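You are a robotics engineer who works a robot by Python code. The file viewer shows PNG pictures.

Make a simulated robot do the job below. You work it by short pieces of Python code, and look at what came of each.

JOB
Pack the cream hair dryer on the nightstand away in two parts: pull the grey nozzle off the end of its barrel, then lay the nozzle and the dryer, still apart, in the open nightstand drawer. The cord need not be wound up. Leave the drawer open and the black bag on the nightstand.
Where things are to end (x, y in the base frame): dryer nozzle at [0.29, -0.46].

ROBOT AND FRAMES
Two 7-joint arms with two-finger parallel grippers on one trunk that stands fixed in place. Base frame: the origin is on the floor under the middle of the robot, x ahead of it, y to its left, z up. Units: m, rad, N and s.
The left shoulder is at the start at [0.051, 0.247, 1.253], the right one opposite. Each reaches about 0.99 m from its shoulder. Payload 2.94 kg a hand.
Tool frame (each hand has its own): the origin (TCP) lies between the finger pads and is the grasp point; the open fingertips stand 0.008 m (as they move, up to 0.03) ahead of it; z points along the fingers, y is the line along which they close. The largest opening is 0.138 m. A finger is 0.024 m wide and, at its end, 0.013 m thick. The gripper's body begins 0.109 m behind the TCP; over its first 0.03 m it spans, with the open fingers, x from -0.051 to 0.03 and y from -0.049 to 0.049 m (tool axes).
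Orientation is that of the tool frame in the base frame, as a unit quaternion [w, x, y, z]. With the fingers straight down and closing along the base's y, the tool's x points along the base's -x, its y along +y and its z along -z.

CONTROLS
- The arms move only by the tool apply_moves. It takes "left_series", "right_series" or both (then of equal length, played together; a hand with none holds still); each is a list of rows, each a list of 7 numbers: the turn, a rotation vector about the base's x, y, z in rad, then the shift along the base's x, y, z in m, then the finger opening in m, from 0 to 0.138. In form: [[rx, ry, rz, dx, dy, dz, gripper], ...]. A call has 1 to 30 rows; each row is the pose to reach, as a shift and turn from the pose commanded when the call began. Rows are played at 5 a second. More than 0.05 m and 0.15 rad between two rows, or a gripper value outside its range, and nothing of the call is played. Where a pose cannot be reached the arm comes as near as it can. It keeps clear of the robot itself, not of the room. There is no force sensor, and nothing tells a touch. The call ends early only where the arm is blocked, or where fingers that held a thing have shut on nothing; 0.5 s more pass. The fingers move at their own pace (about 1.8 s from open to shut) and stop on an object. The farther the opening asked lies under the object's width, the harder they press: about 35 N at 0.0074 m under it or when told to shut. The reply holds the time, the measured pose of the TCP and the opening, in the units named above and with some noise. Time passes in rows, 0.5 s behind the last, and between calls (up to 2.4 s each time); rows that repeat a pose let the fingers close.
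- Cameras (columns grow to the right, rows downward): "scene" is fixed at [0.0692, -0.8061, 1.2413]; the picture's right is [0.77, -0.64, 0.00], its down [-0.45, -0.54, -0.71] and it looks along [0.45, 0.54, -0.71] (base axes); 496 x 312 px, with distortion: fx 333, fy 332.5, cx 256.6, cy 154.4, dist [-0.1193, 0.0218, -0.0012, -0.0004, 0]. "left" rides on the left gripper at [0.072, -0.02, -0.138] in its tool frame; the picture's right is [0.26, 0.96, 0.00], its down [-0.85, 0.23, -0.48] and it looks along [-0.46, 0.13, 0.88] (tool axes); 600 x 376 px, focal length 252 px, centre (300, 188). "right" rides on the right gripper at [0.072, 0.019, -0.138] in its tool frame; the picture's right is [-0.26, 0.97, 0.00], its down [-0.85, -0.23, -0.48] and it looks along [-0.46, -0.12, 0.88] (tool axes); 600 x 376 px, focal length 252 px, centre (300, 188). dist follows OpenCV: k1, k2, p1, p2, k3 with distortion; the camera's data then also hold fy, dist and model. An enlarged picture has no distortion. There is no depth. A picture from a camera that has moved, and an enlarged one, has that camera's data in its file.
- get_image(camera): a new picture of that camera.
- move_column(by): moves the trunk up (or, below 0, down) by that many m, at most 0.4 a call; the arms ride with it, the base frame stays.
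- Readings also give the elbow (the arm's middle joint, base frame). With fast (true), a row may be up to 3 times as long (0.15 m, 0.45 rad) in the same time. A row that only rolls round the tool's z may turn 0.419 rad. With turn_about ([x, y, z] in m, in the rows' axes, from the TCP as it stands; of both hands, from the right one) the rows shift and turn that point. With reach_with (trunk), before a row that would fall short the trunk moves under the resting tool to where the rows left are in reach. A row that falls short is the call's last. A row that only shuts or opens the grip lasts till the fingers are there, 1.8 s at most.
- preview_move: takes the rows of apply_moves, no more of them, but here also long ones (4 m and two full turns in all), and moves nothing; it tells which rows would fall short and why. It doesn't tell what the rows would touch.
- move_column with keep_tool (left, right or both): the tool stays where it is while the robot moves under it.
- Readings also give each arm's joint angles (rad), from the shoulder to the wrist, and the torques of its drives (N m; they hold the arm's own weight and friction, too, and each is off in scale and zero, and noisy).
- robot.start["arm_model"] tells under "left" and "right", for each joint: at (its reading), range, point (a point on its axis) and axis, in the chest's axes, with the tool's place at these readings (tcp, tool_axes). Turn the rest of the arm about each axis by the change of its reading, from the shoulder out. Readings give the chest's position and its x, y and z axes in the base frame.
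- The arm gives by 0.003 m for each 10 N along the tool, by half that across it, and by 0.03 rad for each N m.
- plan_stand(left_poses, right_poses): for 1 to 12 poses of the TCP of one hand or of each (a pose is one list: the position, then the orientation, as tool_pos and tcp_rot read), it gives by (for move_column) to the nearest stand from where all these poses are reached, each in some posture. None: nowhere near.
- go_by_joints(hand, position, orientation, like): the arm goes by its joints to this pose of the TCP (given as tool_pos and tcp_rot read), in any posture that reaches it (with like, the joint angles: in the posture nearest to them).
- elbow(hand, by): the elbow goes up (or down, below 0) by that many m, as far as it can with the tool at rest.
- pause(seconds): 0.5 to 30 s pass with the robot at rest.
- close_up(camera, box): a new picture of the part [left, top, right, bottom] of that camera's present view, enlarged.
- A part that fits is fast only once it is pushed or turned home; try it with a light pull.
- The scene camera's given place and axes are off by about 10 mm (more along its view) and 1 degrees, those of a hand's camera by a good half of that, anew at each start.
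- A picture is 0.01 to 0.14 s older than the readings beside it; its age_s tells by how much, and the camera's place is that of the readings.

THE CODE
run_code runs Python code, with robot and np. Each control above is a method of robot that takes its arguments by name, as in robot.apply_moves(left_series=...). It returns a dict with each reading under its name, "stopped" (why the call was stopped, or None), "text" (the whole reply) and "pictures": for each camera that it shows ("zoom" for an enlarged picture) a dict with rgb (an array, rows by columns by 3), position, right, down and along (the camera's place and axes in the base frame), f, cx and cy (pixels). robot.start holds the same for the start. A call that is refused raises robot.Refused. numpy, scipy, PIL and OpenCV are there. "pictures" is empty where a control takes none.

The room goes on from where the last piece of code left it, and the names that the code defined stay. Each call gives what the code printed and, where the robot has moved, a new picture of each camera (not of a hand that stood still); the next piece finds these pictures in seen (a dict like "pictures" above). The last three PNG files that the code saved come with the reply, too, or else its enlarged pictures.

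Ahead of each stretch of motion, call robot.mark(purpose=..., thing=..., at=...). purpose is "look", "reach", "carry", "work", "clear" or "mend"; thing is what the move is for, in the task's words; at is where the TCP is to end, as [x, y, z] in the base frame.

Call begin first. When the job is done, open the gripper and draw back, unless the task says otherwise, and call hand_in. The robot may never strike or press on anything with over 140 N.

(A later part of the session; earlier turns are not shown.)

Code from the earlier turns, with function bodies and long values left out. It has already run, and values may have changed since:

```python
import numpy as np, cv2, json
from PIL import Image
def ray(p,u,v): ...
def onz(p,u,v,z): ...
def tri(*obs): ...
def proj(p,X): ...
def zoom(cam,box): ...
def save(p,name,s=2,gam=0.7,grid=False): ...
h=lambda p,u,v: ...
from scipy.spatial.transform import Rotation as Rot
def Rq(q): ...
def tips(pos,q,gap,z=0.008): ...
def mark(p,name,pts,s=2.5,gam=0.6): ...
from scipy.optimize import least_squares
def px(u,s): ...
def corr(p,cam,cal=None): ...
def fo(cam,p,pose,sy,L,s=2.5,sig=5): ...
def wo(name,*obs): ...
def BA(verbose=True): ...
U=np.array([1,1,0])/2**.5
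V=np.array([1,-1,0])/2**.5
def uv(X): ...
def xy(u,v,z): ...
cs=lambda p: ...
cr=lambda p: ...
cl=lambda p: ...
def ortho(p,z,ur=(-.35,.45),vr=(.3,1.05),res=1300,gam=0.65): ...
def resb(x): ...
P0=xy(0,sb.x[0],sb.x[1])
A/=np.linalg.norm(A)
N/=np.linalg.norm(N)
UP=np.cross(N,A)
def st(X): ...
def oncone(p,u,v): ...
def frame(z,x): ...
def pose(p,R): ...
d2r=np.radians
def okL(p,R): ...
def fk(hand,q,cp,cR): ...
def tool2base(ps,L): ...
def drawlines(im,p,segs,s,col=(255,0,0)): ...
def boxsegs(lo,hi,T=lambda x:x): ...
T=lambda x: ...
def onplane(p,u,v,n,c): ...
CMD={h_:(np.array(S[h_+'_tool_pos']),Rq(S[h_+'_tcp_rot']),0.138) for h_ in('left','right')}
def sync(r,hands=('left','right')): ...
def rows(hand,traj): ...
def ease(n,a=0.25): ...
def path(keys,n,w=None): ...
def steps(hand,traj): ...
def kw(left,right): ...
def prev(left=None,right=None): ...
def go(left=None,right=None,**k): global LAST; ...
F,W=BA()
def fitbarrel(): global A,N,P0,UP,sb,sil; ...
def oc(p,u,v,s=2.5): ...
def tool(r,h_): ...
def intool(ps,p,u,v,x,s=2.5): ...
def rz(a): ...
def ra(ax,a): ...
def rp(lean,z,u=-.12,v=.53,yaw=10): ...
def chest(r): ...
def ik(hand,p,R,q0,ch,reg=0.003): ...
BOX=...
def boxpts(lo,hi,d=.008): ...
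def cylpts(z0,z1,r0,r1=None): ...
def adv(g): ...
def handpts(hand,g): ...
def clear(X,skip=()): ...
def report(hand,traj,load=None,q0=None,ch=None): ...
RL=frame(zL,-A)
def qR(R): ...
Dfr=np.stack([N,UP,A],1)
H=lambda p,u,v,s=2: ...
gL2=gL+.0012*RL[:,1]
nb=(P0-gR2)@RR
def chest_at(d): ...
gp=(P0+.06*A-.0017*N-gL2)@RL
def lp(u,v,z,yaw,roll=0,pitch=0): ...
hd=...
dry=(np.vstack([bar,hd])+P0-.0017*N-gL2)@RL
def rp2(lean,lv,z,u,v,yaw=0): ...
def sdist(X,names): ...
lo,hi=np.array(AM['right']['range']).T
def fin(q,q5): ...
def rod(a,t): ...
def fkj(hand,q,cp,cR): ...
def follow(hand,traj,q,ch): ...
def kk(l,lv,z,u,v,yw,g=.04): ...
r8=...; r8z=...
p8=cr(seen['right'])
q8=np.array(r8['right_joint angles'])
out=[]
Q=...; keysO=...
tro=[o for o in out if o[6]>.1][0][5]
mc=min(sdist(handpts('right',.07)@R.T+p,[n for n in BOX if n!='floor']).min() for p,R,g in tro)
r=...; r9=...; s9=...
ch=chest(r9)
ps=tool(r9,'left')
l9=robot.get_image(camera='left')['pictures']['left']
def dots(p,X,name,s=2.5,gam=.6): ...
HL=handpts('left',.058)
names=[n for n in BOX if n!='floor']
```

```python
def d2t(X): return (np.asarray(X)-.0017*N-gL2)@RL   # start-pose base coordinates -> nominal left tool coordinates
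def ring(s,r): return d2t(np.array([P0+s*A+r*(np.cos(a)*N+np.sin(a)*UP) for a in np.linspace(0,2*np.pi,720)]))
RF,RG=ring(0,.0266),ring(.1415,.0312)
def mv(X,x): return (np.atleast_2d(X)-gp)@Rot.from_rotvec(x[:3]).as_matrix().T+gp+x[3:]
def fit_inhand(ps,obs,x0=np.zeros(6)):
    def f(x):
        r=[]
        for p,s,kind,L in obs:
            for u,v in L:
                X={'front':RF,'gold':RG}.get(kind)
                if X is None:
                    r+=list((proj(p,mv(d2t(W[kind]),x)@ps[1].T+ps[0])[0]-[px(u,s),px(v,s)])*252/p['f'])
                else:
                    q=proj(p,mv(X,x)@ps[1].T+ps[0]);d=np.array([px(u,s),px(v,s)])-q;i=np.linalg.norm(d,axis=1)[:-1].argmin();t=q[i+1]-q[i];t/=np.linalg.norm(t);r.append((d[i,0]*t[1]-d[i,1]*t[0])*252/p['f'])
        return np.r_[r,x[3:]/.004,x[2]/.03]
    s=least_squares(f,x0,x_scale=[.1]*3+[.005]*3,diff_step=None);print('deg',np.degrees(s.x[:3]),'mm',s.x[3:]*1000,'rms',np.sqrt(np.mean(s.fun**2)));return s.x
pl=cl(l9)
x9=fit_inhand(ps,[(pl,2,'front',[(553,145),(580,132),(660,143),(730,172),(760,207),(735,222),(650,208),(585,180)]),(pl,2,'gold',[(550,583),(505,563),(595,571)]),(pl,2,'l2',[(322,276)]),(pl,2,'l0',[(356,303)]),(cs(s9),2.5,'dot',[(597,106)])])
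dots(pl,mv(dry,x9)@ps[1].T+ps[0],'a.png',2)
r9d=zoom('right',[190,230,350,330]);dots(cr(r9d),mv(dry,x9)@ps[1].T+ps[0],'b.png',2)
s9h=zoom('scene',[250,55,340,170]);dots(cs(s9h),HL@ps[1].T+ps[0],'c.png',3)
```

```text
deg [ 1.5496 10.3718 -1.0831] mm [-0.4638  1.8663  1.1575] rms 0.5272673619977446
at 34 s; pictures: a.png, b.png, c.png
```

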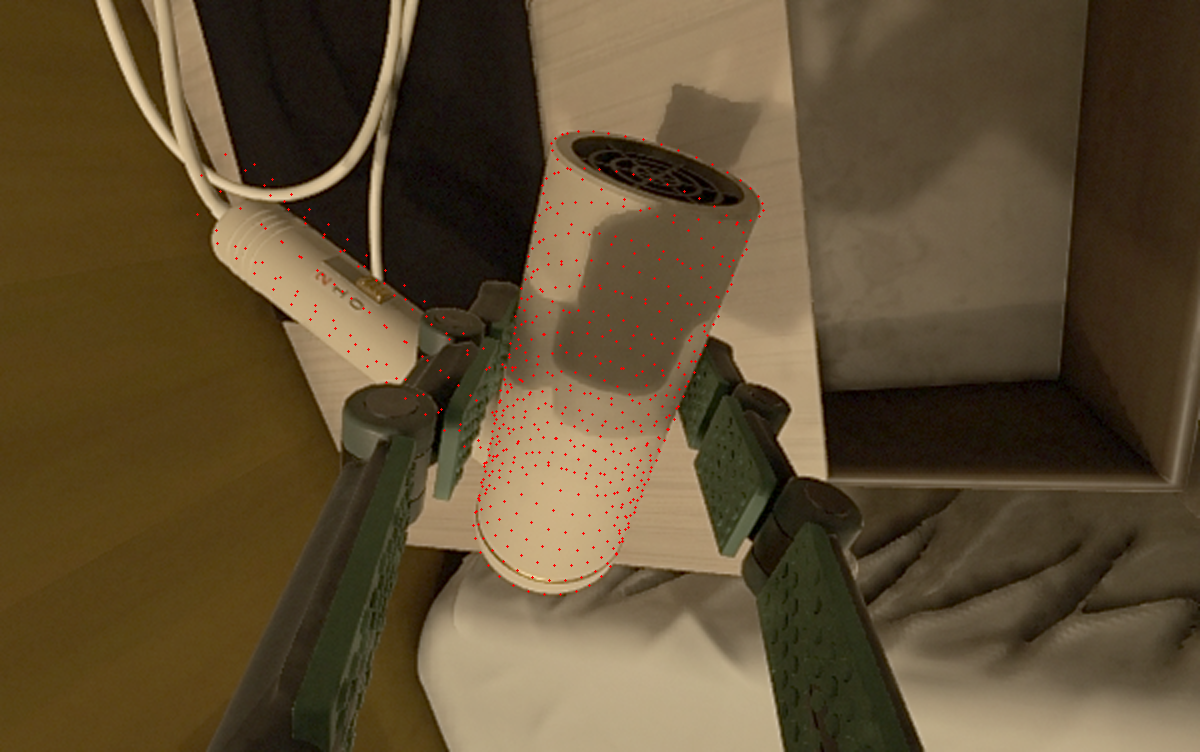

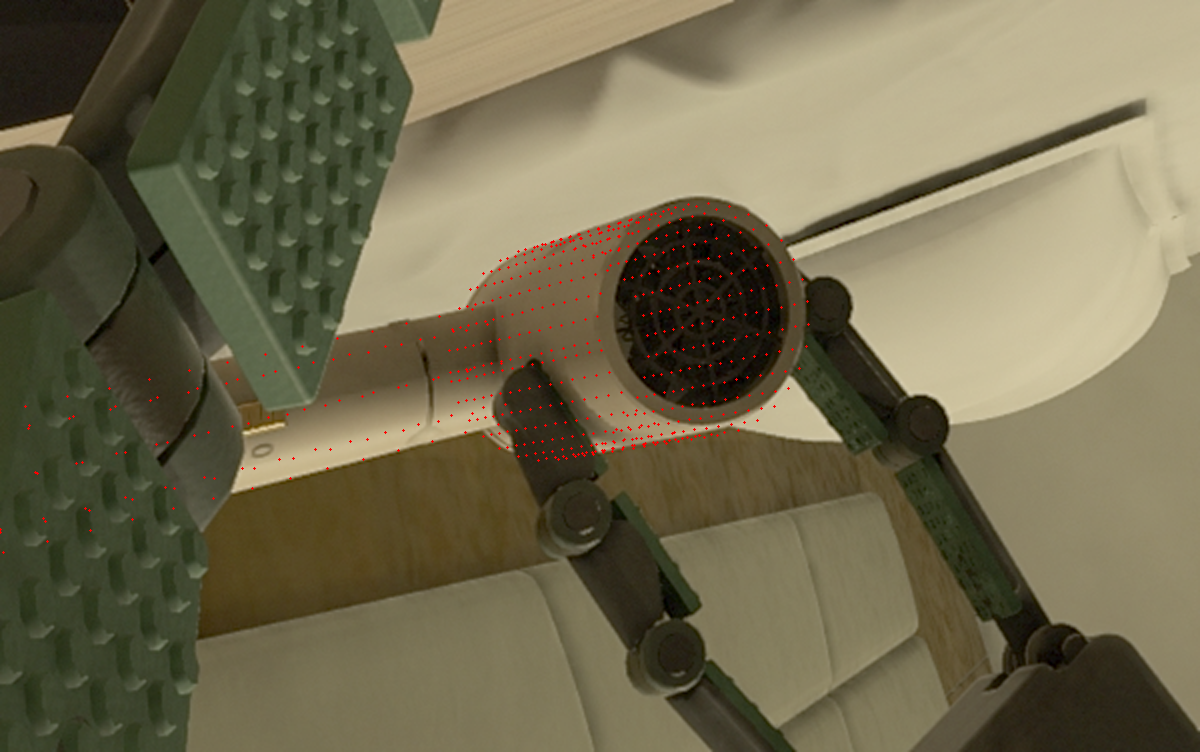

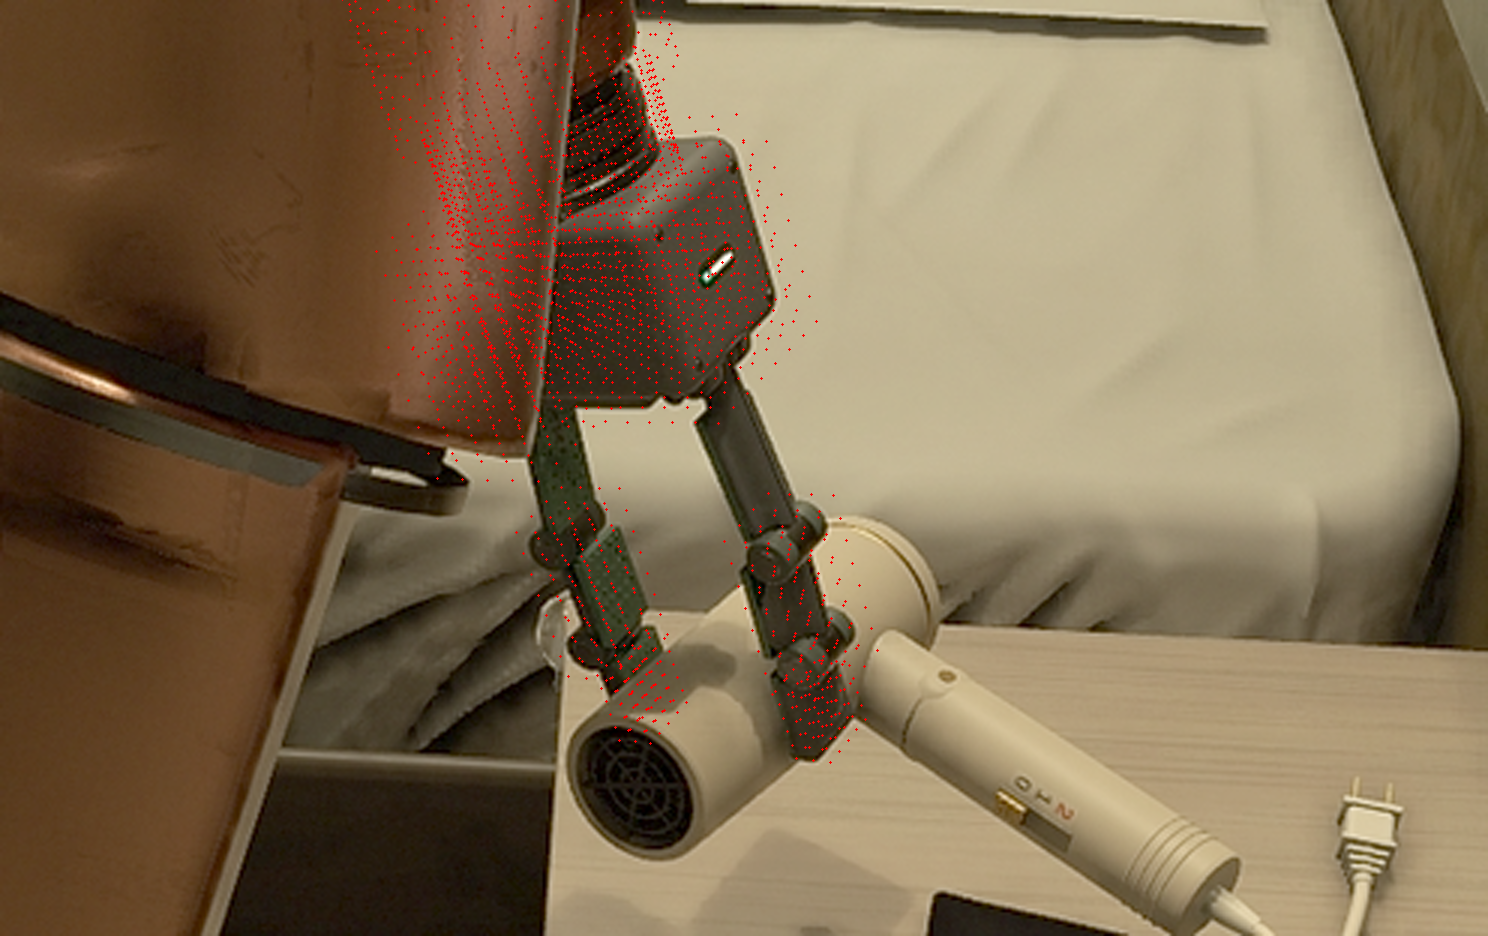

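```python
xe=x9.copy();xe[1]=d2r(13)
ends=(np.vstack([np.array([[r*np.cos(a),r*np.sin(a),z] for z,r in zip(np.linspace(0,.151,20),np.linspace(.0268,.0315,20)) for a in np.arange(0,6.28,.2)]),
      np.array([[r*np.cos(a),r*np.sin(a),z] for z in(0,.151) for r in(0,.008,.016,.022) for a in np.arange(0,6.28,.4)])])@Dfr.T)
dry=(np.vstack([ends,hd])+P0-.0017*N-gL2)@RL
ALL=np.vstack([HL[::2],mv(dry,xe)]);nm=['top','front','wallF','wallL']
for z in(.55,.53,.515,.50,.485,.47,.45,.43,.40,.375,.356):
    row=[]
    for pit in(-5,0,10,20,28):
        best=[]
        for v in np.arange(.46,.56,.004):
            p,R=lp(.185,v,z,-75.5+0,0,pit);a=R@Rot.from_rotvec(xe[:3]).as_matrix()@(A@RL);yw=-75.5-np.degrees(np.arctan2(a@U,a@V))
            p,R=lp(.185,v,z,yw,0,pit);best.append((sdist(ALL@R.T+p,nm).min(),v,yw))
        b=max(best);row.append(f'p{pit}: {b[0]*1000:.0f}mm v={b[1]:.3f} y{b[2]:.0f}')
    print(z,row)
```

```text
0.55 ['p-5: 37mm v=0.472 y-72', 'p0: 40mm v=0.472 y-71', 'p10: 43mm v=0.464 y-71', 'p20: 43mm v=0.464 y-71', 'p28: 45mm v=0.464 y-70']
0.53 ['p-5: 20mm v=0.488 y-72', 'p0: 24mm v=0.484 y-71', 'p10: 28mm v=0.476 y-71', 'p20: 33mm v=0.472 y-71', 'p28: 35mm v=0.472 y-70']
0.515 ['p-5: 12mm v=0.492 y-72', 'p0: 13mm v=0.492 y-71', 'p10: 18mm v=0.484 y-71', 'p20: 24mm v=0.480 y-71', 'p28: 31mm v=0.484 y-70']
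0.5 ['p-5: 12mm v=0.492 y-72', 'p0: 10mm v=0.492 y-71', 'p10: 9mm v=0.492 y-71', 'p20: 20mm v=0.496 y-71', 'p28: 31mm v=0.500 y-70']
0.485 ['p-5: 5mm v=0.500 y-72', 'p0: 6mm v=0.496 y-71', 'p10: 16mm v=0.504 y-71', 'p20: 27mm v=0.512 y-71', 'p28: 34mm v=0.516 y-70']
0.47 ['p-5: 7mm v=0.504 y-72', 'p0: 14mm v=0.512 y-71', 'p10: 24mm v=0.524 y-71', 'p20: 32mm v=0.528 y-71', 'p28: 29mm v=0.524 y-70']
0.45 ['p-5: 26mm v=0.524 y-72', 'p0: 31mm v=0.528 y-71', 'p10: 35mm v=0.536 y-71', 'p20: 22mm v=0.536 y-71', 'p28: 10mm v=0.508 y-70']
0.43 ['p-5: 41mm v=0.536 y-72', 'p0: 35mm v=0.532 y-71', 'p10: 21mm v=0.520 y-71', 'p20: 9mm v=0.512 y-71', 'p28: 2mm v=0.500 y-70']
0.4 ['p-5: 35mm v=0.532 y-72', 'p0: 28mm v=0.528 y-71', 'p10: 16mm v=0.516 y-71', 'p20: 5mm v=0.504 y-71', 'p28: -5mm v=0.492 y-70']
0.375 ['p-5: 22mm v=0.544 y-72', 'p0: 22mm v=0.524 y-71', 'p10: 13mm v=0.512 y-71', 'p20: 1mm v=0.500 y-71', 'p28: -7mm v=0.480 y-70']
0.356 ['p-5: 14mm v=0.552 y-72', 'p0: 13mm v=0.536 y-71', 'p10: 10mm v=0.516 y-71', 'p20: -3mm v=0.496 y-71', 'p28: -6mm v=0.492 y-70']
at 34 s; pictures: none, as the robot has not moved
```

```python
def L_(u,v,z,yaw,pit,roll=0,g=.044): return (*lp(u,v,z,yaw,roll,pit),g)
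tl=path([CMD['left'],L_(.175,.55,.645,-48,8),L_(.19,.476,.58,-71,19)],15)
report('left',tl[1::2],mv(dry,xe),np.array(r9['left_joint angles']),ch)
dn=[L_(.19,.473,.53,-71,22),L_(.19,.497,.50,-71,22),L_(.19,.525,.47,-71,16),L_(.19,.533,.44,-71,6),L_(.187,.537,.40,-71,-4),L_(.185,.555,.36,-72,-9)]
report('left',dn,mv(dry,xe))
print(robot.preview_move(**kw(tl+dn,None))['text'])
r=prev(tl,None)
if 'every row' in r['text']:
    robot.mark(purpose='carry',thing='hair dryer',at=[float(a) for a in dn[-1][0]])
    r=go(tl,None);r10=r
    r10p=robot.get_image(camera='right')['pictures']['right'];s10=zoom('scene',[170,80,450,312])
    ps=tool(r10,'left');dots(cl(seen['left']),mv(dry[:640:3],xe)@ps[1].T+ps[0],'a.png',2);save(r10p,'b.png',2,.6);save(s10,'c.png',2.5,.6)
```

```text
0 [0.1482 0.6416 0.6716] hand[top:111 guardL:185 wallL:211] load[top:84 guardL:142 wallL:164] q[ 1.64 -0.01 -1.18  1.4   1.11 -1.33  1.89] e0.000 el[0.48 0.1  0.87]
1 [0.16   0.6127 0.6701] hand[top:110 guardL:173 wallL:202] load[top:80 guardL:130 wallL:159] q[ 1.61  0.07 -1.16  1.5   1.19 -1.34  1.74] e0.000 el[0.49 0.13 0.87]
2 [0.1711 0.5827 0.6671] hand[top:109 guardL:162 wallL:193] load[top:74 guardL:121 wallL:154] q[ 1.58  0.13 -1.14  1.56  1.3  -1.37  1.56] e0.000 el[0.5  0.15 0.86]
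3 [0.1801 0.554  0.6626] hand[top:113 guardL:155 front:173] load[top:65 guardL:116 wallL:148] q[ 1.55  0.18 -1.11  1.59  1.4  -1.4   1.38] e0.000 el[0.5  0.17 0.86]
4 [0.1873 0.5267 0.6506] hand[top:117 front:148 guardL:148] load[top:49 guardL:112 wallL:137] q[ 1.53  0.2  -1.1   1.58  1.5  -1.46  1.21] e0.000 el[0.5  0.18 0.85]
5 [0.1931 0.5009 0.6237] hand[front:112 top:119 wallF:131] load[top:37 guardL:106 front:111] q[ 1.51  0.18 -1.12  1.52  1.58 -1.52  1.03] e0.000 el[0.49 0.18 0.84]
6 [0.1964 0.4831 0.5995] hand[front:84 wallF:104 wallL:122] load[top:45 front:81 wallF:96] q[ 1.49  0.16 -1.15  1.45  1.62 -1.58  0.91] e0.000 el[0.49 0.17 0.83]
0 [0.1968 0.4784 0.5456] hand[front:39 wallF:52 wallL:82] load[front:34 top:34 wallF:47]
1 [0.1968 0.5024 0.5156] hand[wallF:46 front:56 wallL:64] load[front:23 top:24 wallF:37]
2 [0.1967 0.5287 0.4862] hand[top:40 guardL:47 wallL:52] load[wallF:27 top:30 front:41]
3 [0.1964 0.5339 0.4566] hand[top:26 wallL:42 guardL:42] load[wallF:34 top:46 front:49]
4 [0.1932 0.535  0.4166] hand[top:27 wallL:37 front:40] load[floor:30 wallF:41 front:56]
5 [0.1911 0.5516 0.3764] hand[floor:9 front:11 wallL:15] load[floor:-2 wallF:61 front:76]
every row is in reach
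left 15 [0.02  0.085]
every row is in reach
time: 37.6
left_tool_pos: [0.4779, -0.1986, 0.5955]
left_tcp_rot: [-0.205, 0.309, 0.92, -0.126]
left_finger_gap: 0.0577
left_joint angles: [1.491, 0.166, -1.159, 1.452, 1.63, -1.574, 0.89]
left_joint torques: [24.14, 0.07, 9.64, 6.08, 0.17, 0.24, -0.48]
left_elbow: [0.4889, 0.1725, 0.8309]
right_tool_pos: [0.2179, -0.5351, 0.6663]
right_tcp_rot: [0.288, -0.334, 0.876, 0.194]
right_finger_gap: 0.0699
right_joint angles: [-0.597, 2.398, -1.22, 2.194, 0.977, 1.248, -0.164]
right_joint torques: [2.07, 12.11, -4.23, -2.22, 0.06, 0.91, 0.19]
right_elbow: [0.2697, -0.5362, 1.1555]
left joints allow a turn about the tool's z of: [3.84, -2.094]
trunk travel left (down, up): [-0.14, 0.594]
chest position: [0.1032, -0.0008, 0.9684]
chest axes: [[0.9581, 0.0002, -0.2865], [0.0, 1.0, 0.0007], [0.2865, -0.0007, 0.9581]]
left err [-0.001   0.0021 -0.0004] [-0.0042 -0.0029 -0.0011]
at 38 s; pictures: scene, left, a.png, b.png, c.png
```

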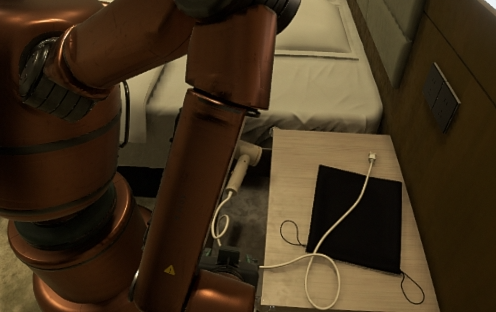

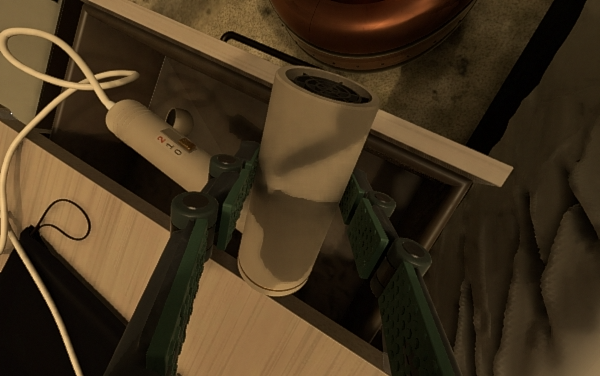

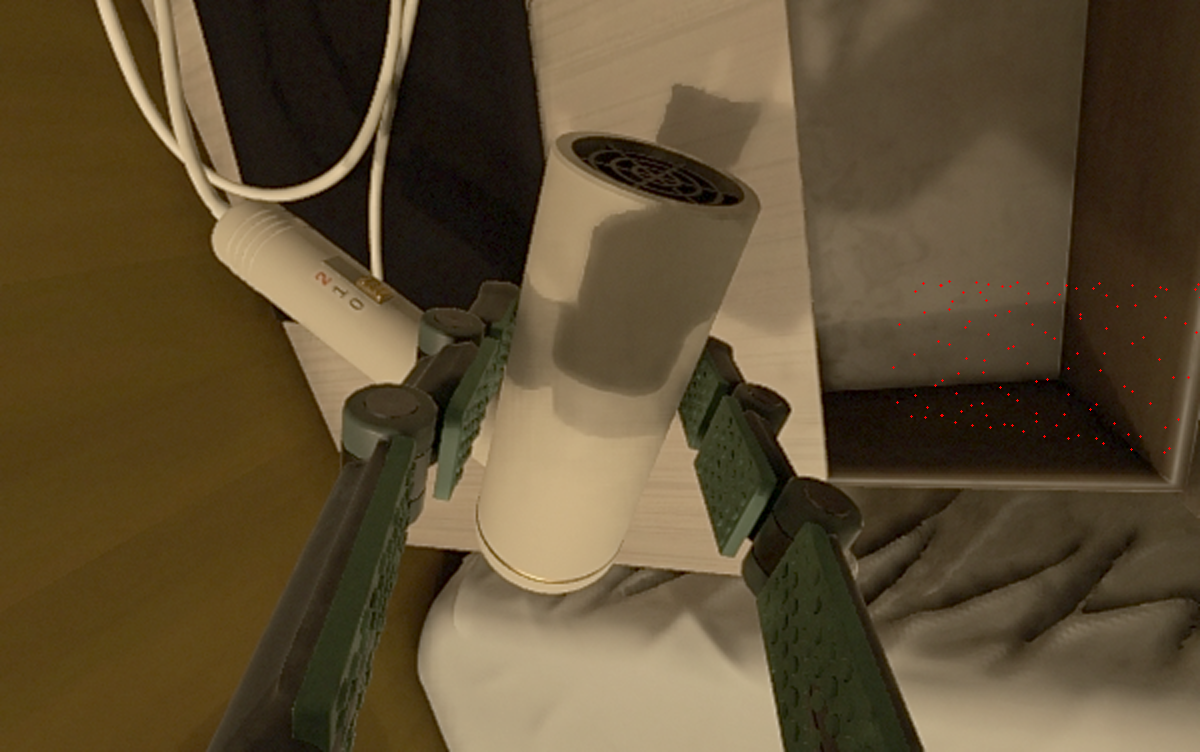

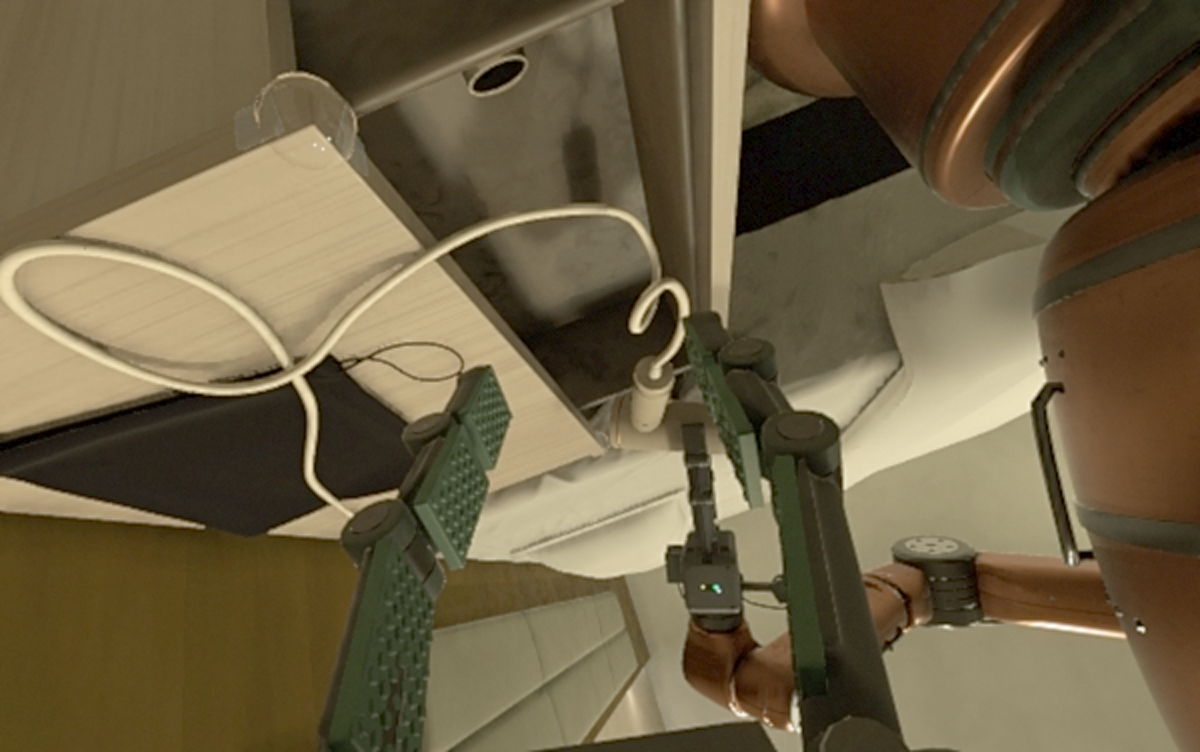

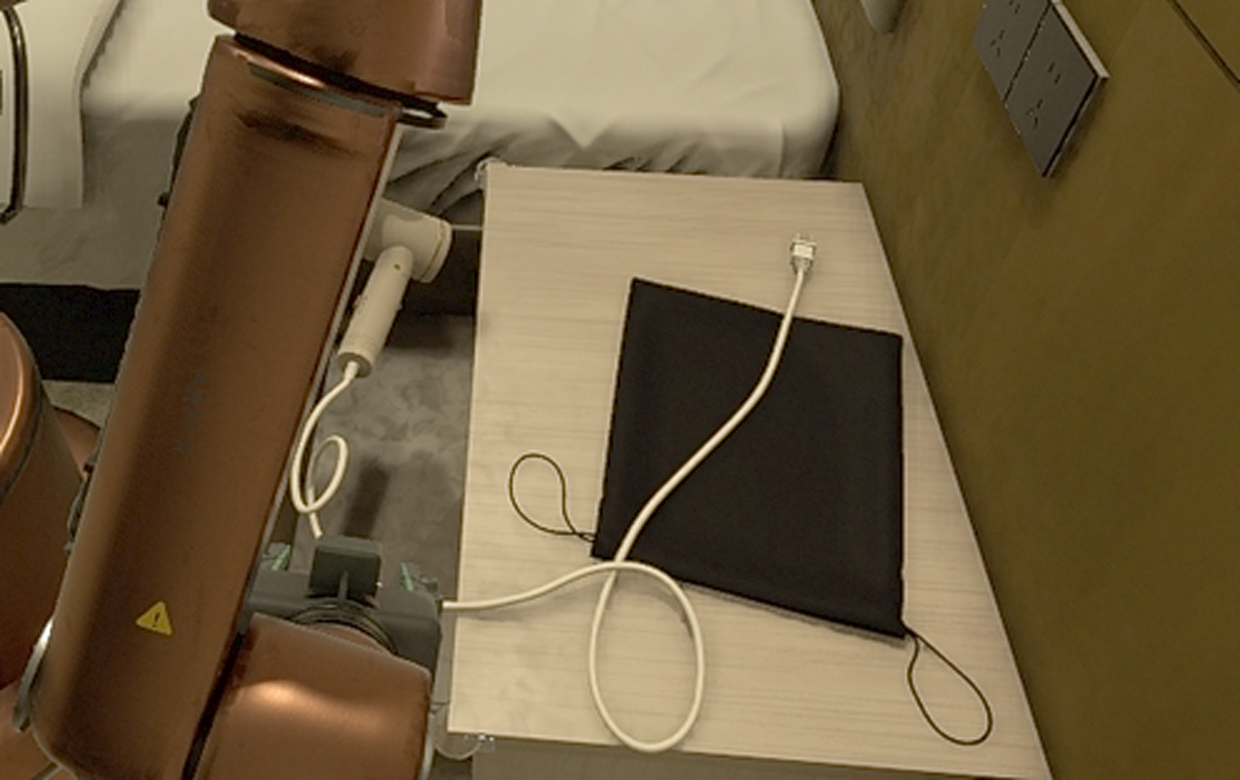

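```python
pl=cl(seen['left']);save(pl,'a.png',2.5,.55)
r10z=zoom('right',[285,150,410,320]);dots(cr(r10z),np.vstack([mv(dry,xe)[::3],HL[::3]])@ps[1].T+ps[0],'b.png',2.5)
```

```text
at 38 s; pictures: a.png, b.png
```

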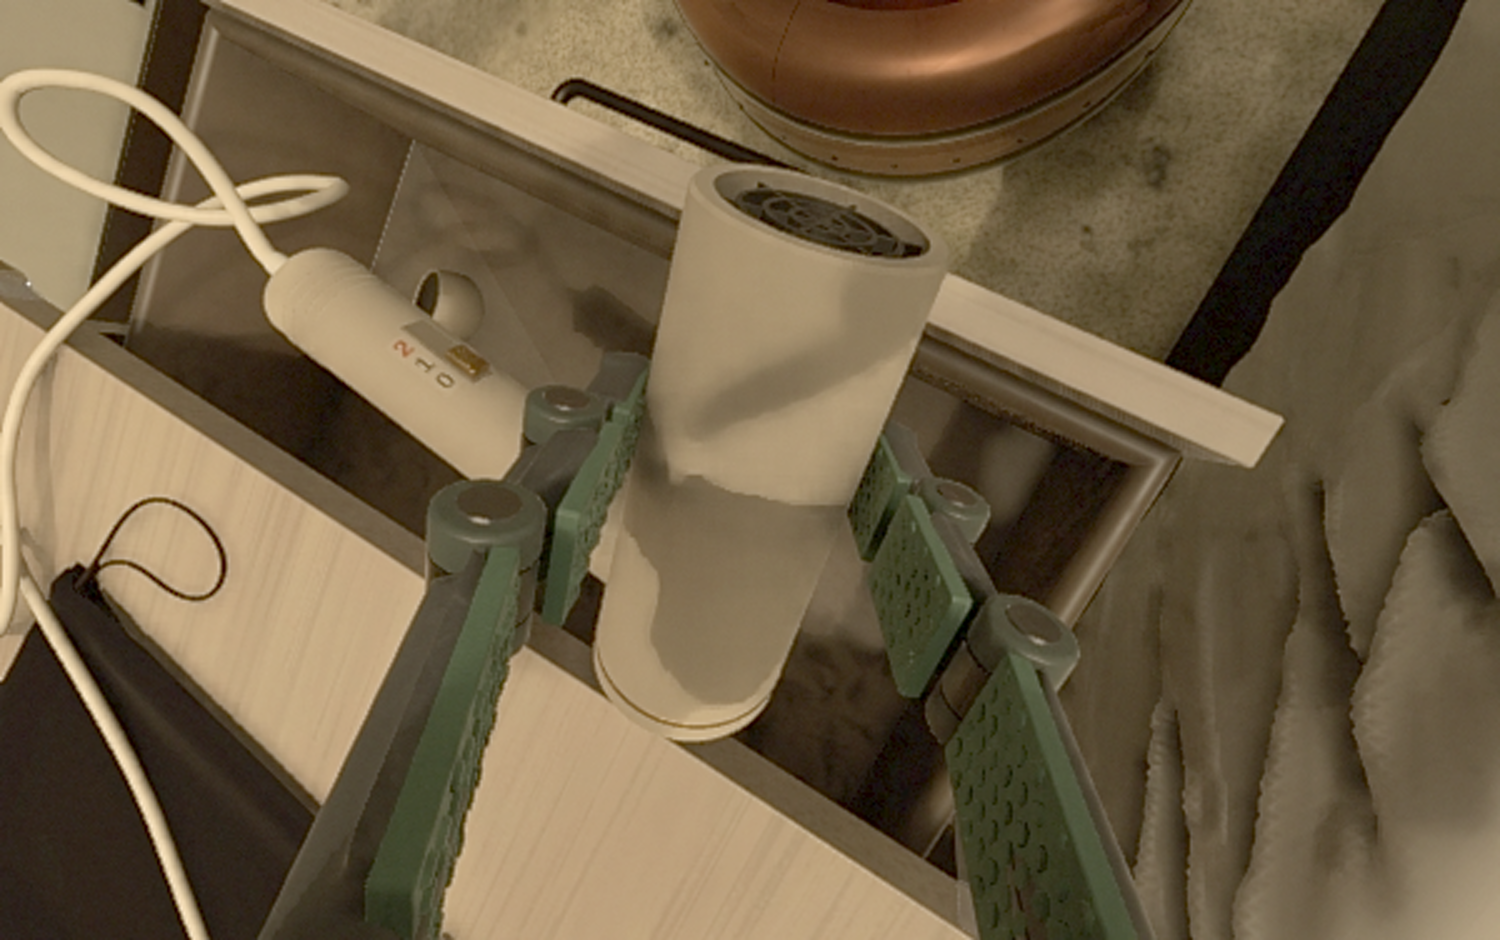

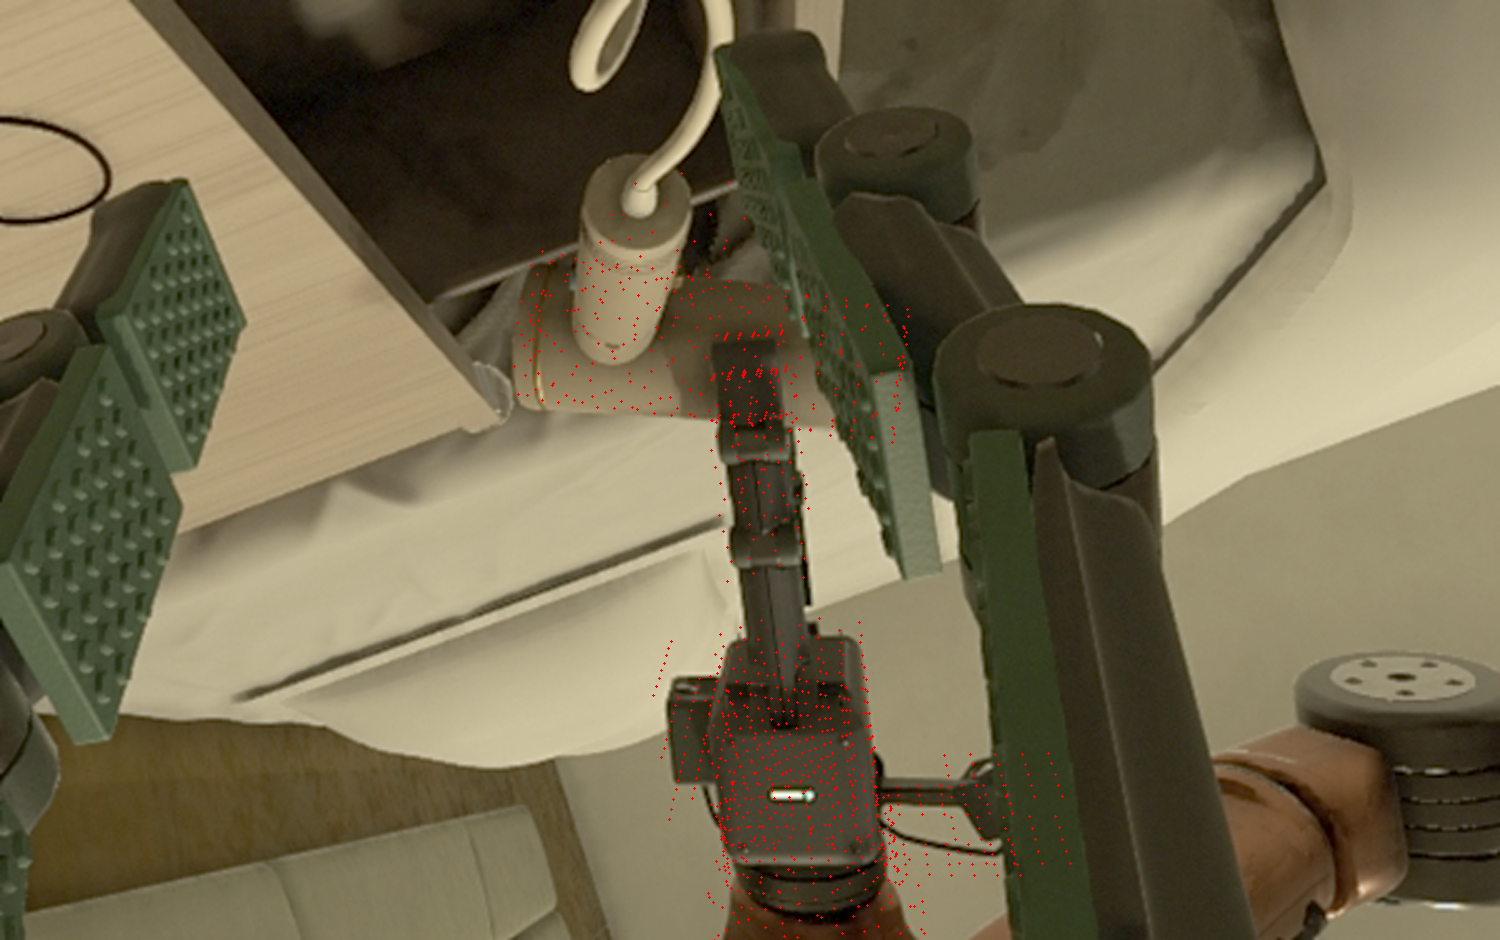

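```python
x10=fit_inhand(ps,[(pl,2.5,'front',[(692,183),(725,164),(825,178),(912,215),(949,258),(920,277),(812,258),(730,222)]),(pl,2.5,'gold',[(688,727),(630,703),(742,714)]),(pl,2.5,'l2',[(403,348)]),(pl,2.5,'l0',[(445,381)]),(cs(s10),2.5,'dot',[(399,266)]),(cr(r10z),2.5,'dot',[(613,347)])])
he,e=tri(H(cs(s10),354,364,2.5),H(cr(r10z),639,202,2.5));print('handle end',uv(he),e)
print('dot',uv(tri(H(cs(s10),399,266,2.5),H(cr(r10z),613,347,2.5))[0]),uv(mv(d2t(W['dot']),x10)@ps[1].T+ps[0]))
het=(he-ps[0])@ps[1];hen=(het-gp-x10[3:])@Rot.from_rotvec(x10[:3]).as_matrix()+gp;print('handle end in dryer coords',st(hen@RL.T+gL2+.0017*N))
print('check Fi',proj(pl,W['Fi'])*2.5,'Fo',proj(pl,W['Fo'])*2.5,'top edge',uv(onz(pl,700/2.5,755/2.5,.52)),uv(onz(pl,300/2.5,497/2.5,.52)))
print('nozzle',tri(H(pl,428,297,2.5),H(cr(r10p),497,74,2)))
```

```text
deg [ 1.8852 10.0822 -1.1921] mm [-1.9306  0.9822  0.0892] rms 0.5754131809349079
handle end [0.0288 0.4992 0.562 ] [0.0009, 0.0009]
dot [0.1399 0.5253 0.5694] [[0.1392 0.5248 0.5709]]
handle end in dryer coords [ 0.0855  0.1628 -0.0146]
check Fi [[1250.0931  466.947 ]] Fo [[1282.6261  417.8235]] top edge [0.2121 0.5989 0.52  ] [0.0032 0.5998 0.52  ]
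nozzle (array([ 0.2879, -0.4595,  0.3498]), [0.0005, 0.0005])
at 38 s; pictures: none, as the robot has not moved
```

```python
hd=np.array([(s0+ds)*A+t*N+(h_-.088*t)*UP for t in np.linspace(.03,.166,15) for s0 in[.110-(t-.03)*.19] for ds,h_ in[(.019,0),(-.019,0),(0,.016),(0,-.016),(.013,.011),(-.013,.011),(.013,-.011),(-.013,-.011)]])
dry=(np.vstack([ends,hd])+P0-.0017*N-gL2)@RL;D10=mv(dry,x10)
def Lfin(u,v,z,yaw,rest,g=.044):
    x=x10[:3].copy();x[1]-=d2r(rest)
    R=rz(yaw)@RL@Rot.from_rotvec(x).as_matrix().T
    return xy(u,v,z)-R@(gp+x10[3:]),R,g
for rest in(0,4,8):
    for yaw in(-85,-75.5,-65,-55):
        b=max((sdist(handpts('left',.076)@Lfin(.178,v,.355,yaw,rest)[1].T+Lfin(.178,v,.355,yaw,rest)[0],nm).min(),v) for v in np.arange(.51,.58,.003))
        p,R,_=Lfin(.178,b[1],.355,yaw,rest)
        print(rest,yaw,np.round(b,3),clear(handpts('left',.076)@R.T+p),'|',clear(D10@R.T+p))
```

```text
0 -85 [0.011 0.555] floor:3 wallF:11 front:12 | floor:-1 wallF:58 front:73
0 -75.5 [0.012 0.567] floor:3 top:12 wallF:13 | floor:-1 wallF:73 front:88
0 -65 [0.012 0.57 ] floor:3 wallF:12 top:12 | floor:-1 wallF:73 wallL:73
0 -55 [0.013 0.573] floor:3 top:13 wallF:13 | floor:-1 wallL:60 wallF:74
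4 -85 [0.012 0.546] floor:3 top:12 front:13 | floor:-6 wallF:48 front:63
4 -75.5 [0.015 0.552] floor:3 front:15 top:17 | floor:-6 wallF:57 front:72
4 -65 [0.015 0.558] floor:3 front:15 top:15 | floor:-6 wallF:61 wallL:76
4 -55 [0.015 0.561] floor:3 front:15 top:16 | floor:-6 wallL:62 wallF:62
8 -85 [0.013 0.534] floor:4 top:13 front:15 | floor:-12 wallF:36 front:51
8 -75.5 [0.017 0.543] floor:4 top:17 front:17 | floor:-12 wallF:47 front:62
8 -65 [0.015 0.549] floor:4 top:15 front:16 | floor:-12 wallF:52 front:67
8 -55 [0.016 0.552] floor:4 top:16 front:17 | floor:-12 wallF:53 wallL:64
at 38 s; pictures: none, as the robot has not moved
```

```python
ch=chest(r10)
fin_=Lfin(.178,.561,.3562,-73,1.5)
keys=[CMD['left'],L_(.19,.474,.53,-72,24),L_(.19,.496,.50,-72,25),L_(.189,.523,.47,-72,19),L_(.186,.534,.44,-72,8),L_(.182,.543,.40,-71,-3),fin_]
tl=path(keys,22,w=[1,1,1,1.1,1.3,1.5])
q=report('left',tl,D10,np.array(r10['left_joint angles']),ch)
pts,_=fk('left',q,*ch);e_,R_,J=fkj('left',q,*ch);a5=J[3:,4]/.3;fe=pts[4]+a5*((pts[5]-pts[4])@a5);print('forearm end',uv(fe),clear(np.linspace(fe,pts[4],10)))
mc=min(sdist(np.vstack([HL,D10])@R.T+p,nm).min() for p,R,g in tl);print(mc)
r=prev(tl,None)
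if 'every row' in r['text'] and mc>.011 and sdist(np.linspace(fe,pts[4],10),names).min()>.065:
    robot.mark(purpose='carry',thing='hair dryer',at=[float(a) for a in fin_[0]])
    r=go(tl,None);r11=r
    l11=robot.get_image(camera='left')['pictures']['left'];r11z=zoom('right',[170,10,400,240]);s11=zoom('scene',[170,110,330,280])
    save(l11,'a.png',2,.5);save(r11z,'b.png',2.5,.5);save(s11,'c.png',2.5,.5)
```

```text
0 [0.1967 0.4805 0.5926] hand[front:77 wallF:97 wallL:117] load[top:43 front:75 wallF:91] q[ 1.5   0.15 -1.16  1.42  1.63 -1.58  0.88] e0.000 el[0.49 0.17 0.83]
1 [0.1967 0.4803 0.5834] hand[front:69 wallF:88 wallL:110] load[top:39 front:67 wallF:83] q[ 1.49  0.13 -1.17  1.38  1.64 -1.59  0.86] e0.000 el[0.49 0.16 0.83]
2 [0.1967 0.4801 0.5697] hand[front:57 wallF:75 wallL:101] load[top:33 front:56 wallF:70] q[ 1.49  0.11 -1.18  1.32  1.64 -1.59  0.83] e0.000 el[0.48 0.15 0.83]
3 [0.1967 0.48   0.5542] hand[front:46 wallF:61 wallL:89] load[top:30 front:43 wallF:57] q[ 1.48  0.08 -1.2   1.26  1.65 -1.6   0.79] e0.000 el[0.48 0.14 0.82]
4 [0.1967 0.481  0.54  ] hand[front:38 wallF:48 wallL:78] load[top:30 front:32 wallF:46] q[ 1.47  0.05 -1.21  1.2   1.64 -1.6   0.76] e0.000 el[0.47 0.13 0.82]
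5 [0.1967 0.4892 0.5284] hand[front:42 wallF:43 wallL:71] load[top:24 front:27 wallF:41] q[ 1.48  0.01 -1.21  1.11  1.64 -1.6   0.71] e0.000 el[0.47 0.12 0.82]
6 [0.1967 0.5002 0.5177] hand[wallF:44 front:53 top:63] load[top:23 front:25 wallF:38] q[ 1.49 -0.05 -1.22  0.98  1.64 -1.59  0.64] e0.000 el[0.46 0.1  0.82]
7 [0.1966 0.5106 0.5063] hand[wallF:50 top:51 guardL:56] load[front:24 top:26 wallF:34] q[ 1.5  -0.09 -1.22  0.89  1.62 -1.58  0.58] e0.000 el[0.45 0.08 0.82]
8 [0.1961 0.5216 0.495 ] hand[top:42 guardL:49 wallL:56] load[top:27 wallF:29 front:34] q[ 1.49 -0.11 -1.23  0.85  1.6  -1.53  0.55] e0.000 el[0.45 0.08 0.82]
9 [0.1955 0.5284 0.4841] hand[top:35 guardL:46 wallL:52] load[wallF:27 top:30 front:41] q[ 1.47 -0.1  -1.24  0.88  1.57 -1.47  0.54] e0.000 el[0.45 0.08 0.81]
10 [0.1946 0.5317 0.4739] hand[top:29 guardL:44 wallL:50] load[wallF:31 top:35 front:46] q[ 1.44 -0.07 -1.26  0.96  1.52 -1.41  0.56] e0.000 el[0.45 0.1  0.8 ]
11 [0.1933 0.5341 0.4639] hand[top:25 guardL:44 wallL:48] load[wallF:35 top:39 front:50] q[ 1.41 -0.03 -1.28  1.05  1.46 -1.34  0.58] e0.000 el[0.45 0.11 0.79]
12 [0.1921 0.5362 0.4532] hand[top:20 guardL:43 wallL:45] load[wallF:38 top:46 front:53] q[ 1.38  0.   -1.3   1.11  1.41 -1.27  0.6 ] e0.000 el[0.45 0.13 0.78]
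13 [0.1909 0.5378 0.4416] hand[top:16 wallL:42 guardL:43] load[wallF:42 floor:49 top:53] q[ 1.34  0.03 -1.32  1.17  1.34 -1.2   0.62] e0.000 el[0.45 0.14 0.77]
14 [0.1896 0.5392 0.4295] hand[top:17 wallL:42 guardL:44] load[floor:43 wallF:45 front:60] q[ 1.31  0.05 -1.34  1.21  1.28 -1.14  0.64] e0.000 el[0.44 0.15 0.76]
15 [0.1883 0.5411 0.4177] hand[top:19 wallL:41 front:45] load[floor:35 wallF:49 front:64] q[ 1.28  0.05 -1.36  1.22  1.23 -1.09  0.65] e0.000 el[0.44 0.16 0.75]
16 [0.187  0.5437 0.4063] hand[top:19 front:31 wallL:34] load[floor:26 wallF:53 front:68] q[ 1.26  0.05 -1.38  1.21  1.19 -1.05  0.65] e0.000 el[0.43 0.16 0.75]
17 [0.1856 0.547  0.3955] hand[top:18 front:19 floor:28] load[floor:18 wallF:57 front:72] q[ 1.25  0.04 -1.4   1.19  1.15 -1.01  0.65] e0.000 el[0.43 0.15 0.74]
18 [0.1844 0.5503 0.3862] hand[front:15 top:17 floor:19] load[floor:11 wallF:61 front:76] q[ 1.24  0.02 -1.41  1.16  1.13 -0.98  0.64] e0.000 el[0.42 0.15 0.74]
19 [0.1834 0.5532 0.379 ] hand[floor:12 front:15 top:16] load[floor:4 wallF:64 front:79] q[ 1.23  0.01 -1.42  1.14  1.12 -0.96  0.63] e0.000 el[0.42 0.15 0.73]
20 [0.1828 0.5551 0.3745] hand[floor:7 top:15 front:15] load[floor:0 wallF:66 front:81] q[ 1.23 -0.   -1.42  1.11  1.12 -0.95  0.63] e0.000 el[0.42 0.14 0.73]
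21 [0.1826 0.5558 0.3729] hand[floor:6 top:15 front:15] load[floor:-1 wallF:67 front:82] q[ 1.23 -0.01 -1.42  1.11  1.12 -0.94  0.62] e0.000 el[0.42 0.14 0.73]
forearm end [0.2153 0.4715 0.6223] front:142 bed:161 wallF:164
0.014525706846491295
left 22 [0.016 0.072]
every row is in reach
time: 42.7
left_tool_pos: [0.5221, -0.2612, 0.3722]
left_tcp_rot: [0.019, 0.353, 0.915, -0.193]
left_finger_gap: 0.0577
left_joint angles: [1.236, 0.0, -1.442, 1.112, 1.126, -0.929, 0.634]
left_joint torques: [20.83, -4.58, 7.42, 7.41, -0.88, 1.16, -0.28]
left_elbow: [0.4205, 0.1398, 0.7346]
right_tool_pos: [0.218, -0.5351, 0.6661]
right_tcp_rot: [0.288, -0.334, 0.876, 0.194]
right_finger_gap: 0.0699
right_joint angles: [-0.62, 2.402, -1.203, 2.192, 0.988, 1.255, -0.169]
right_joint torques: [2.27, 12.4, -4.58, -2.11, 0.01, 0.96, 0.27]
right_elbow: [0.2758, -0.5316, 1.1576]
left joints allow a turn about the tool's z of: [3.665, -2.793]
trunk travel left (down, up): [-0.14, 0.594]
chest position: [0.1035, -0.0004, 0.9696]
chest axes: [[0.9584, 0.0002, -0.2854], [0.0, 1.0, 0.0008], [0.2854, -0.0007, 0.9584]]
left err [ 0.      0.0027 -0.0007] [ 0.0001 -0.003   0.0011]
at 43 s; pictures: scene, left, a.png, b.png, c.png
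```

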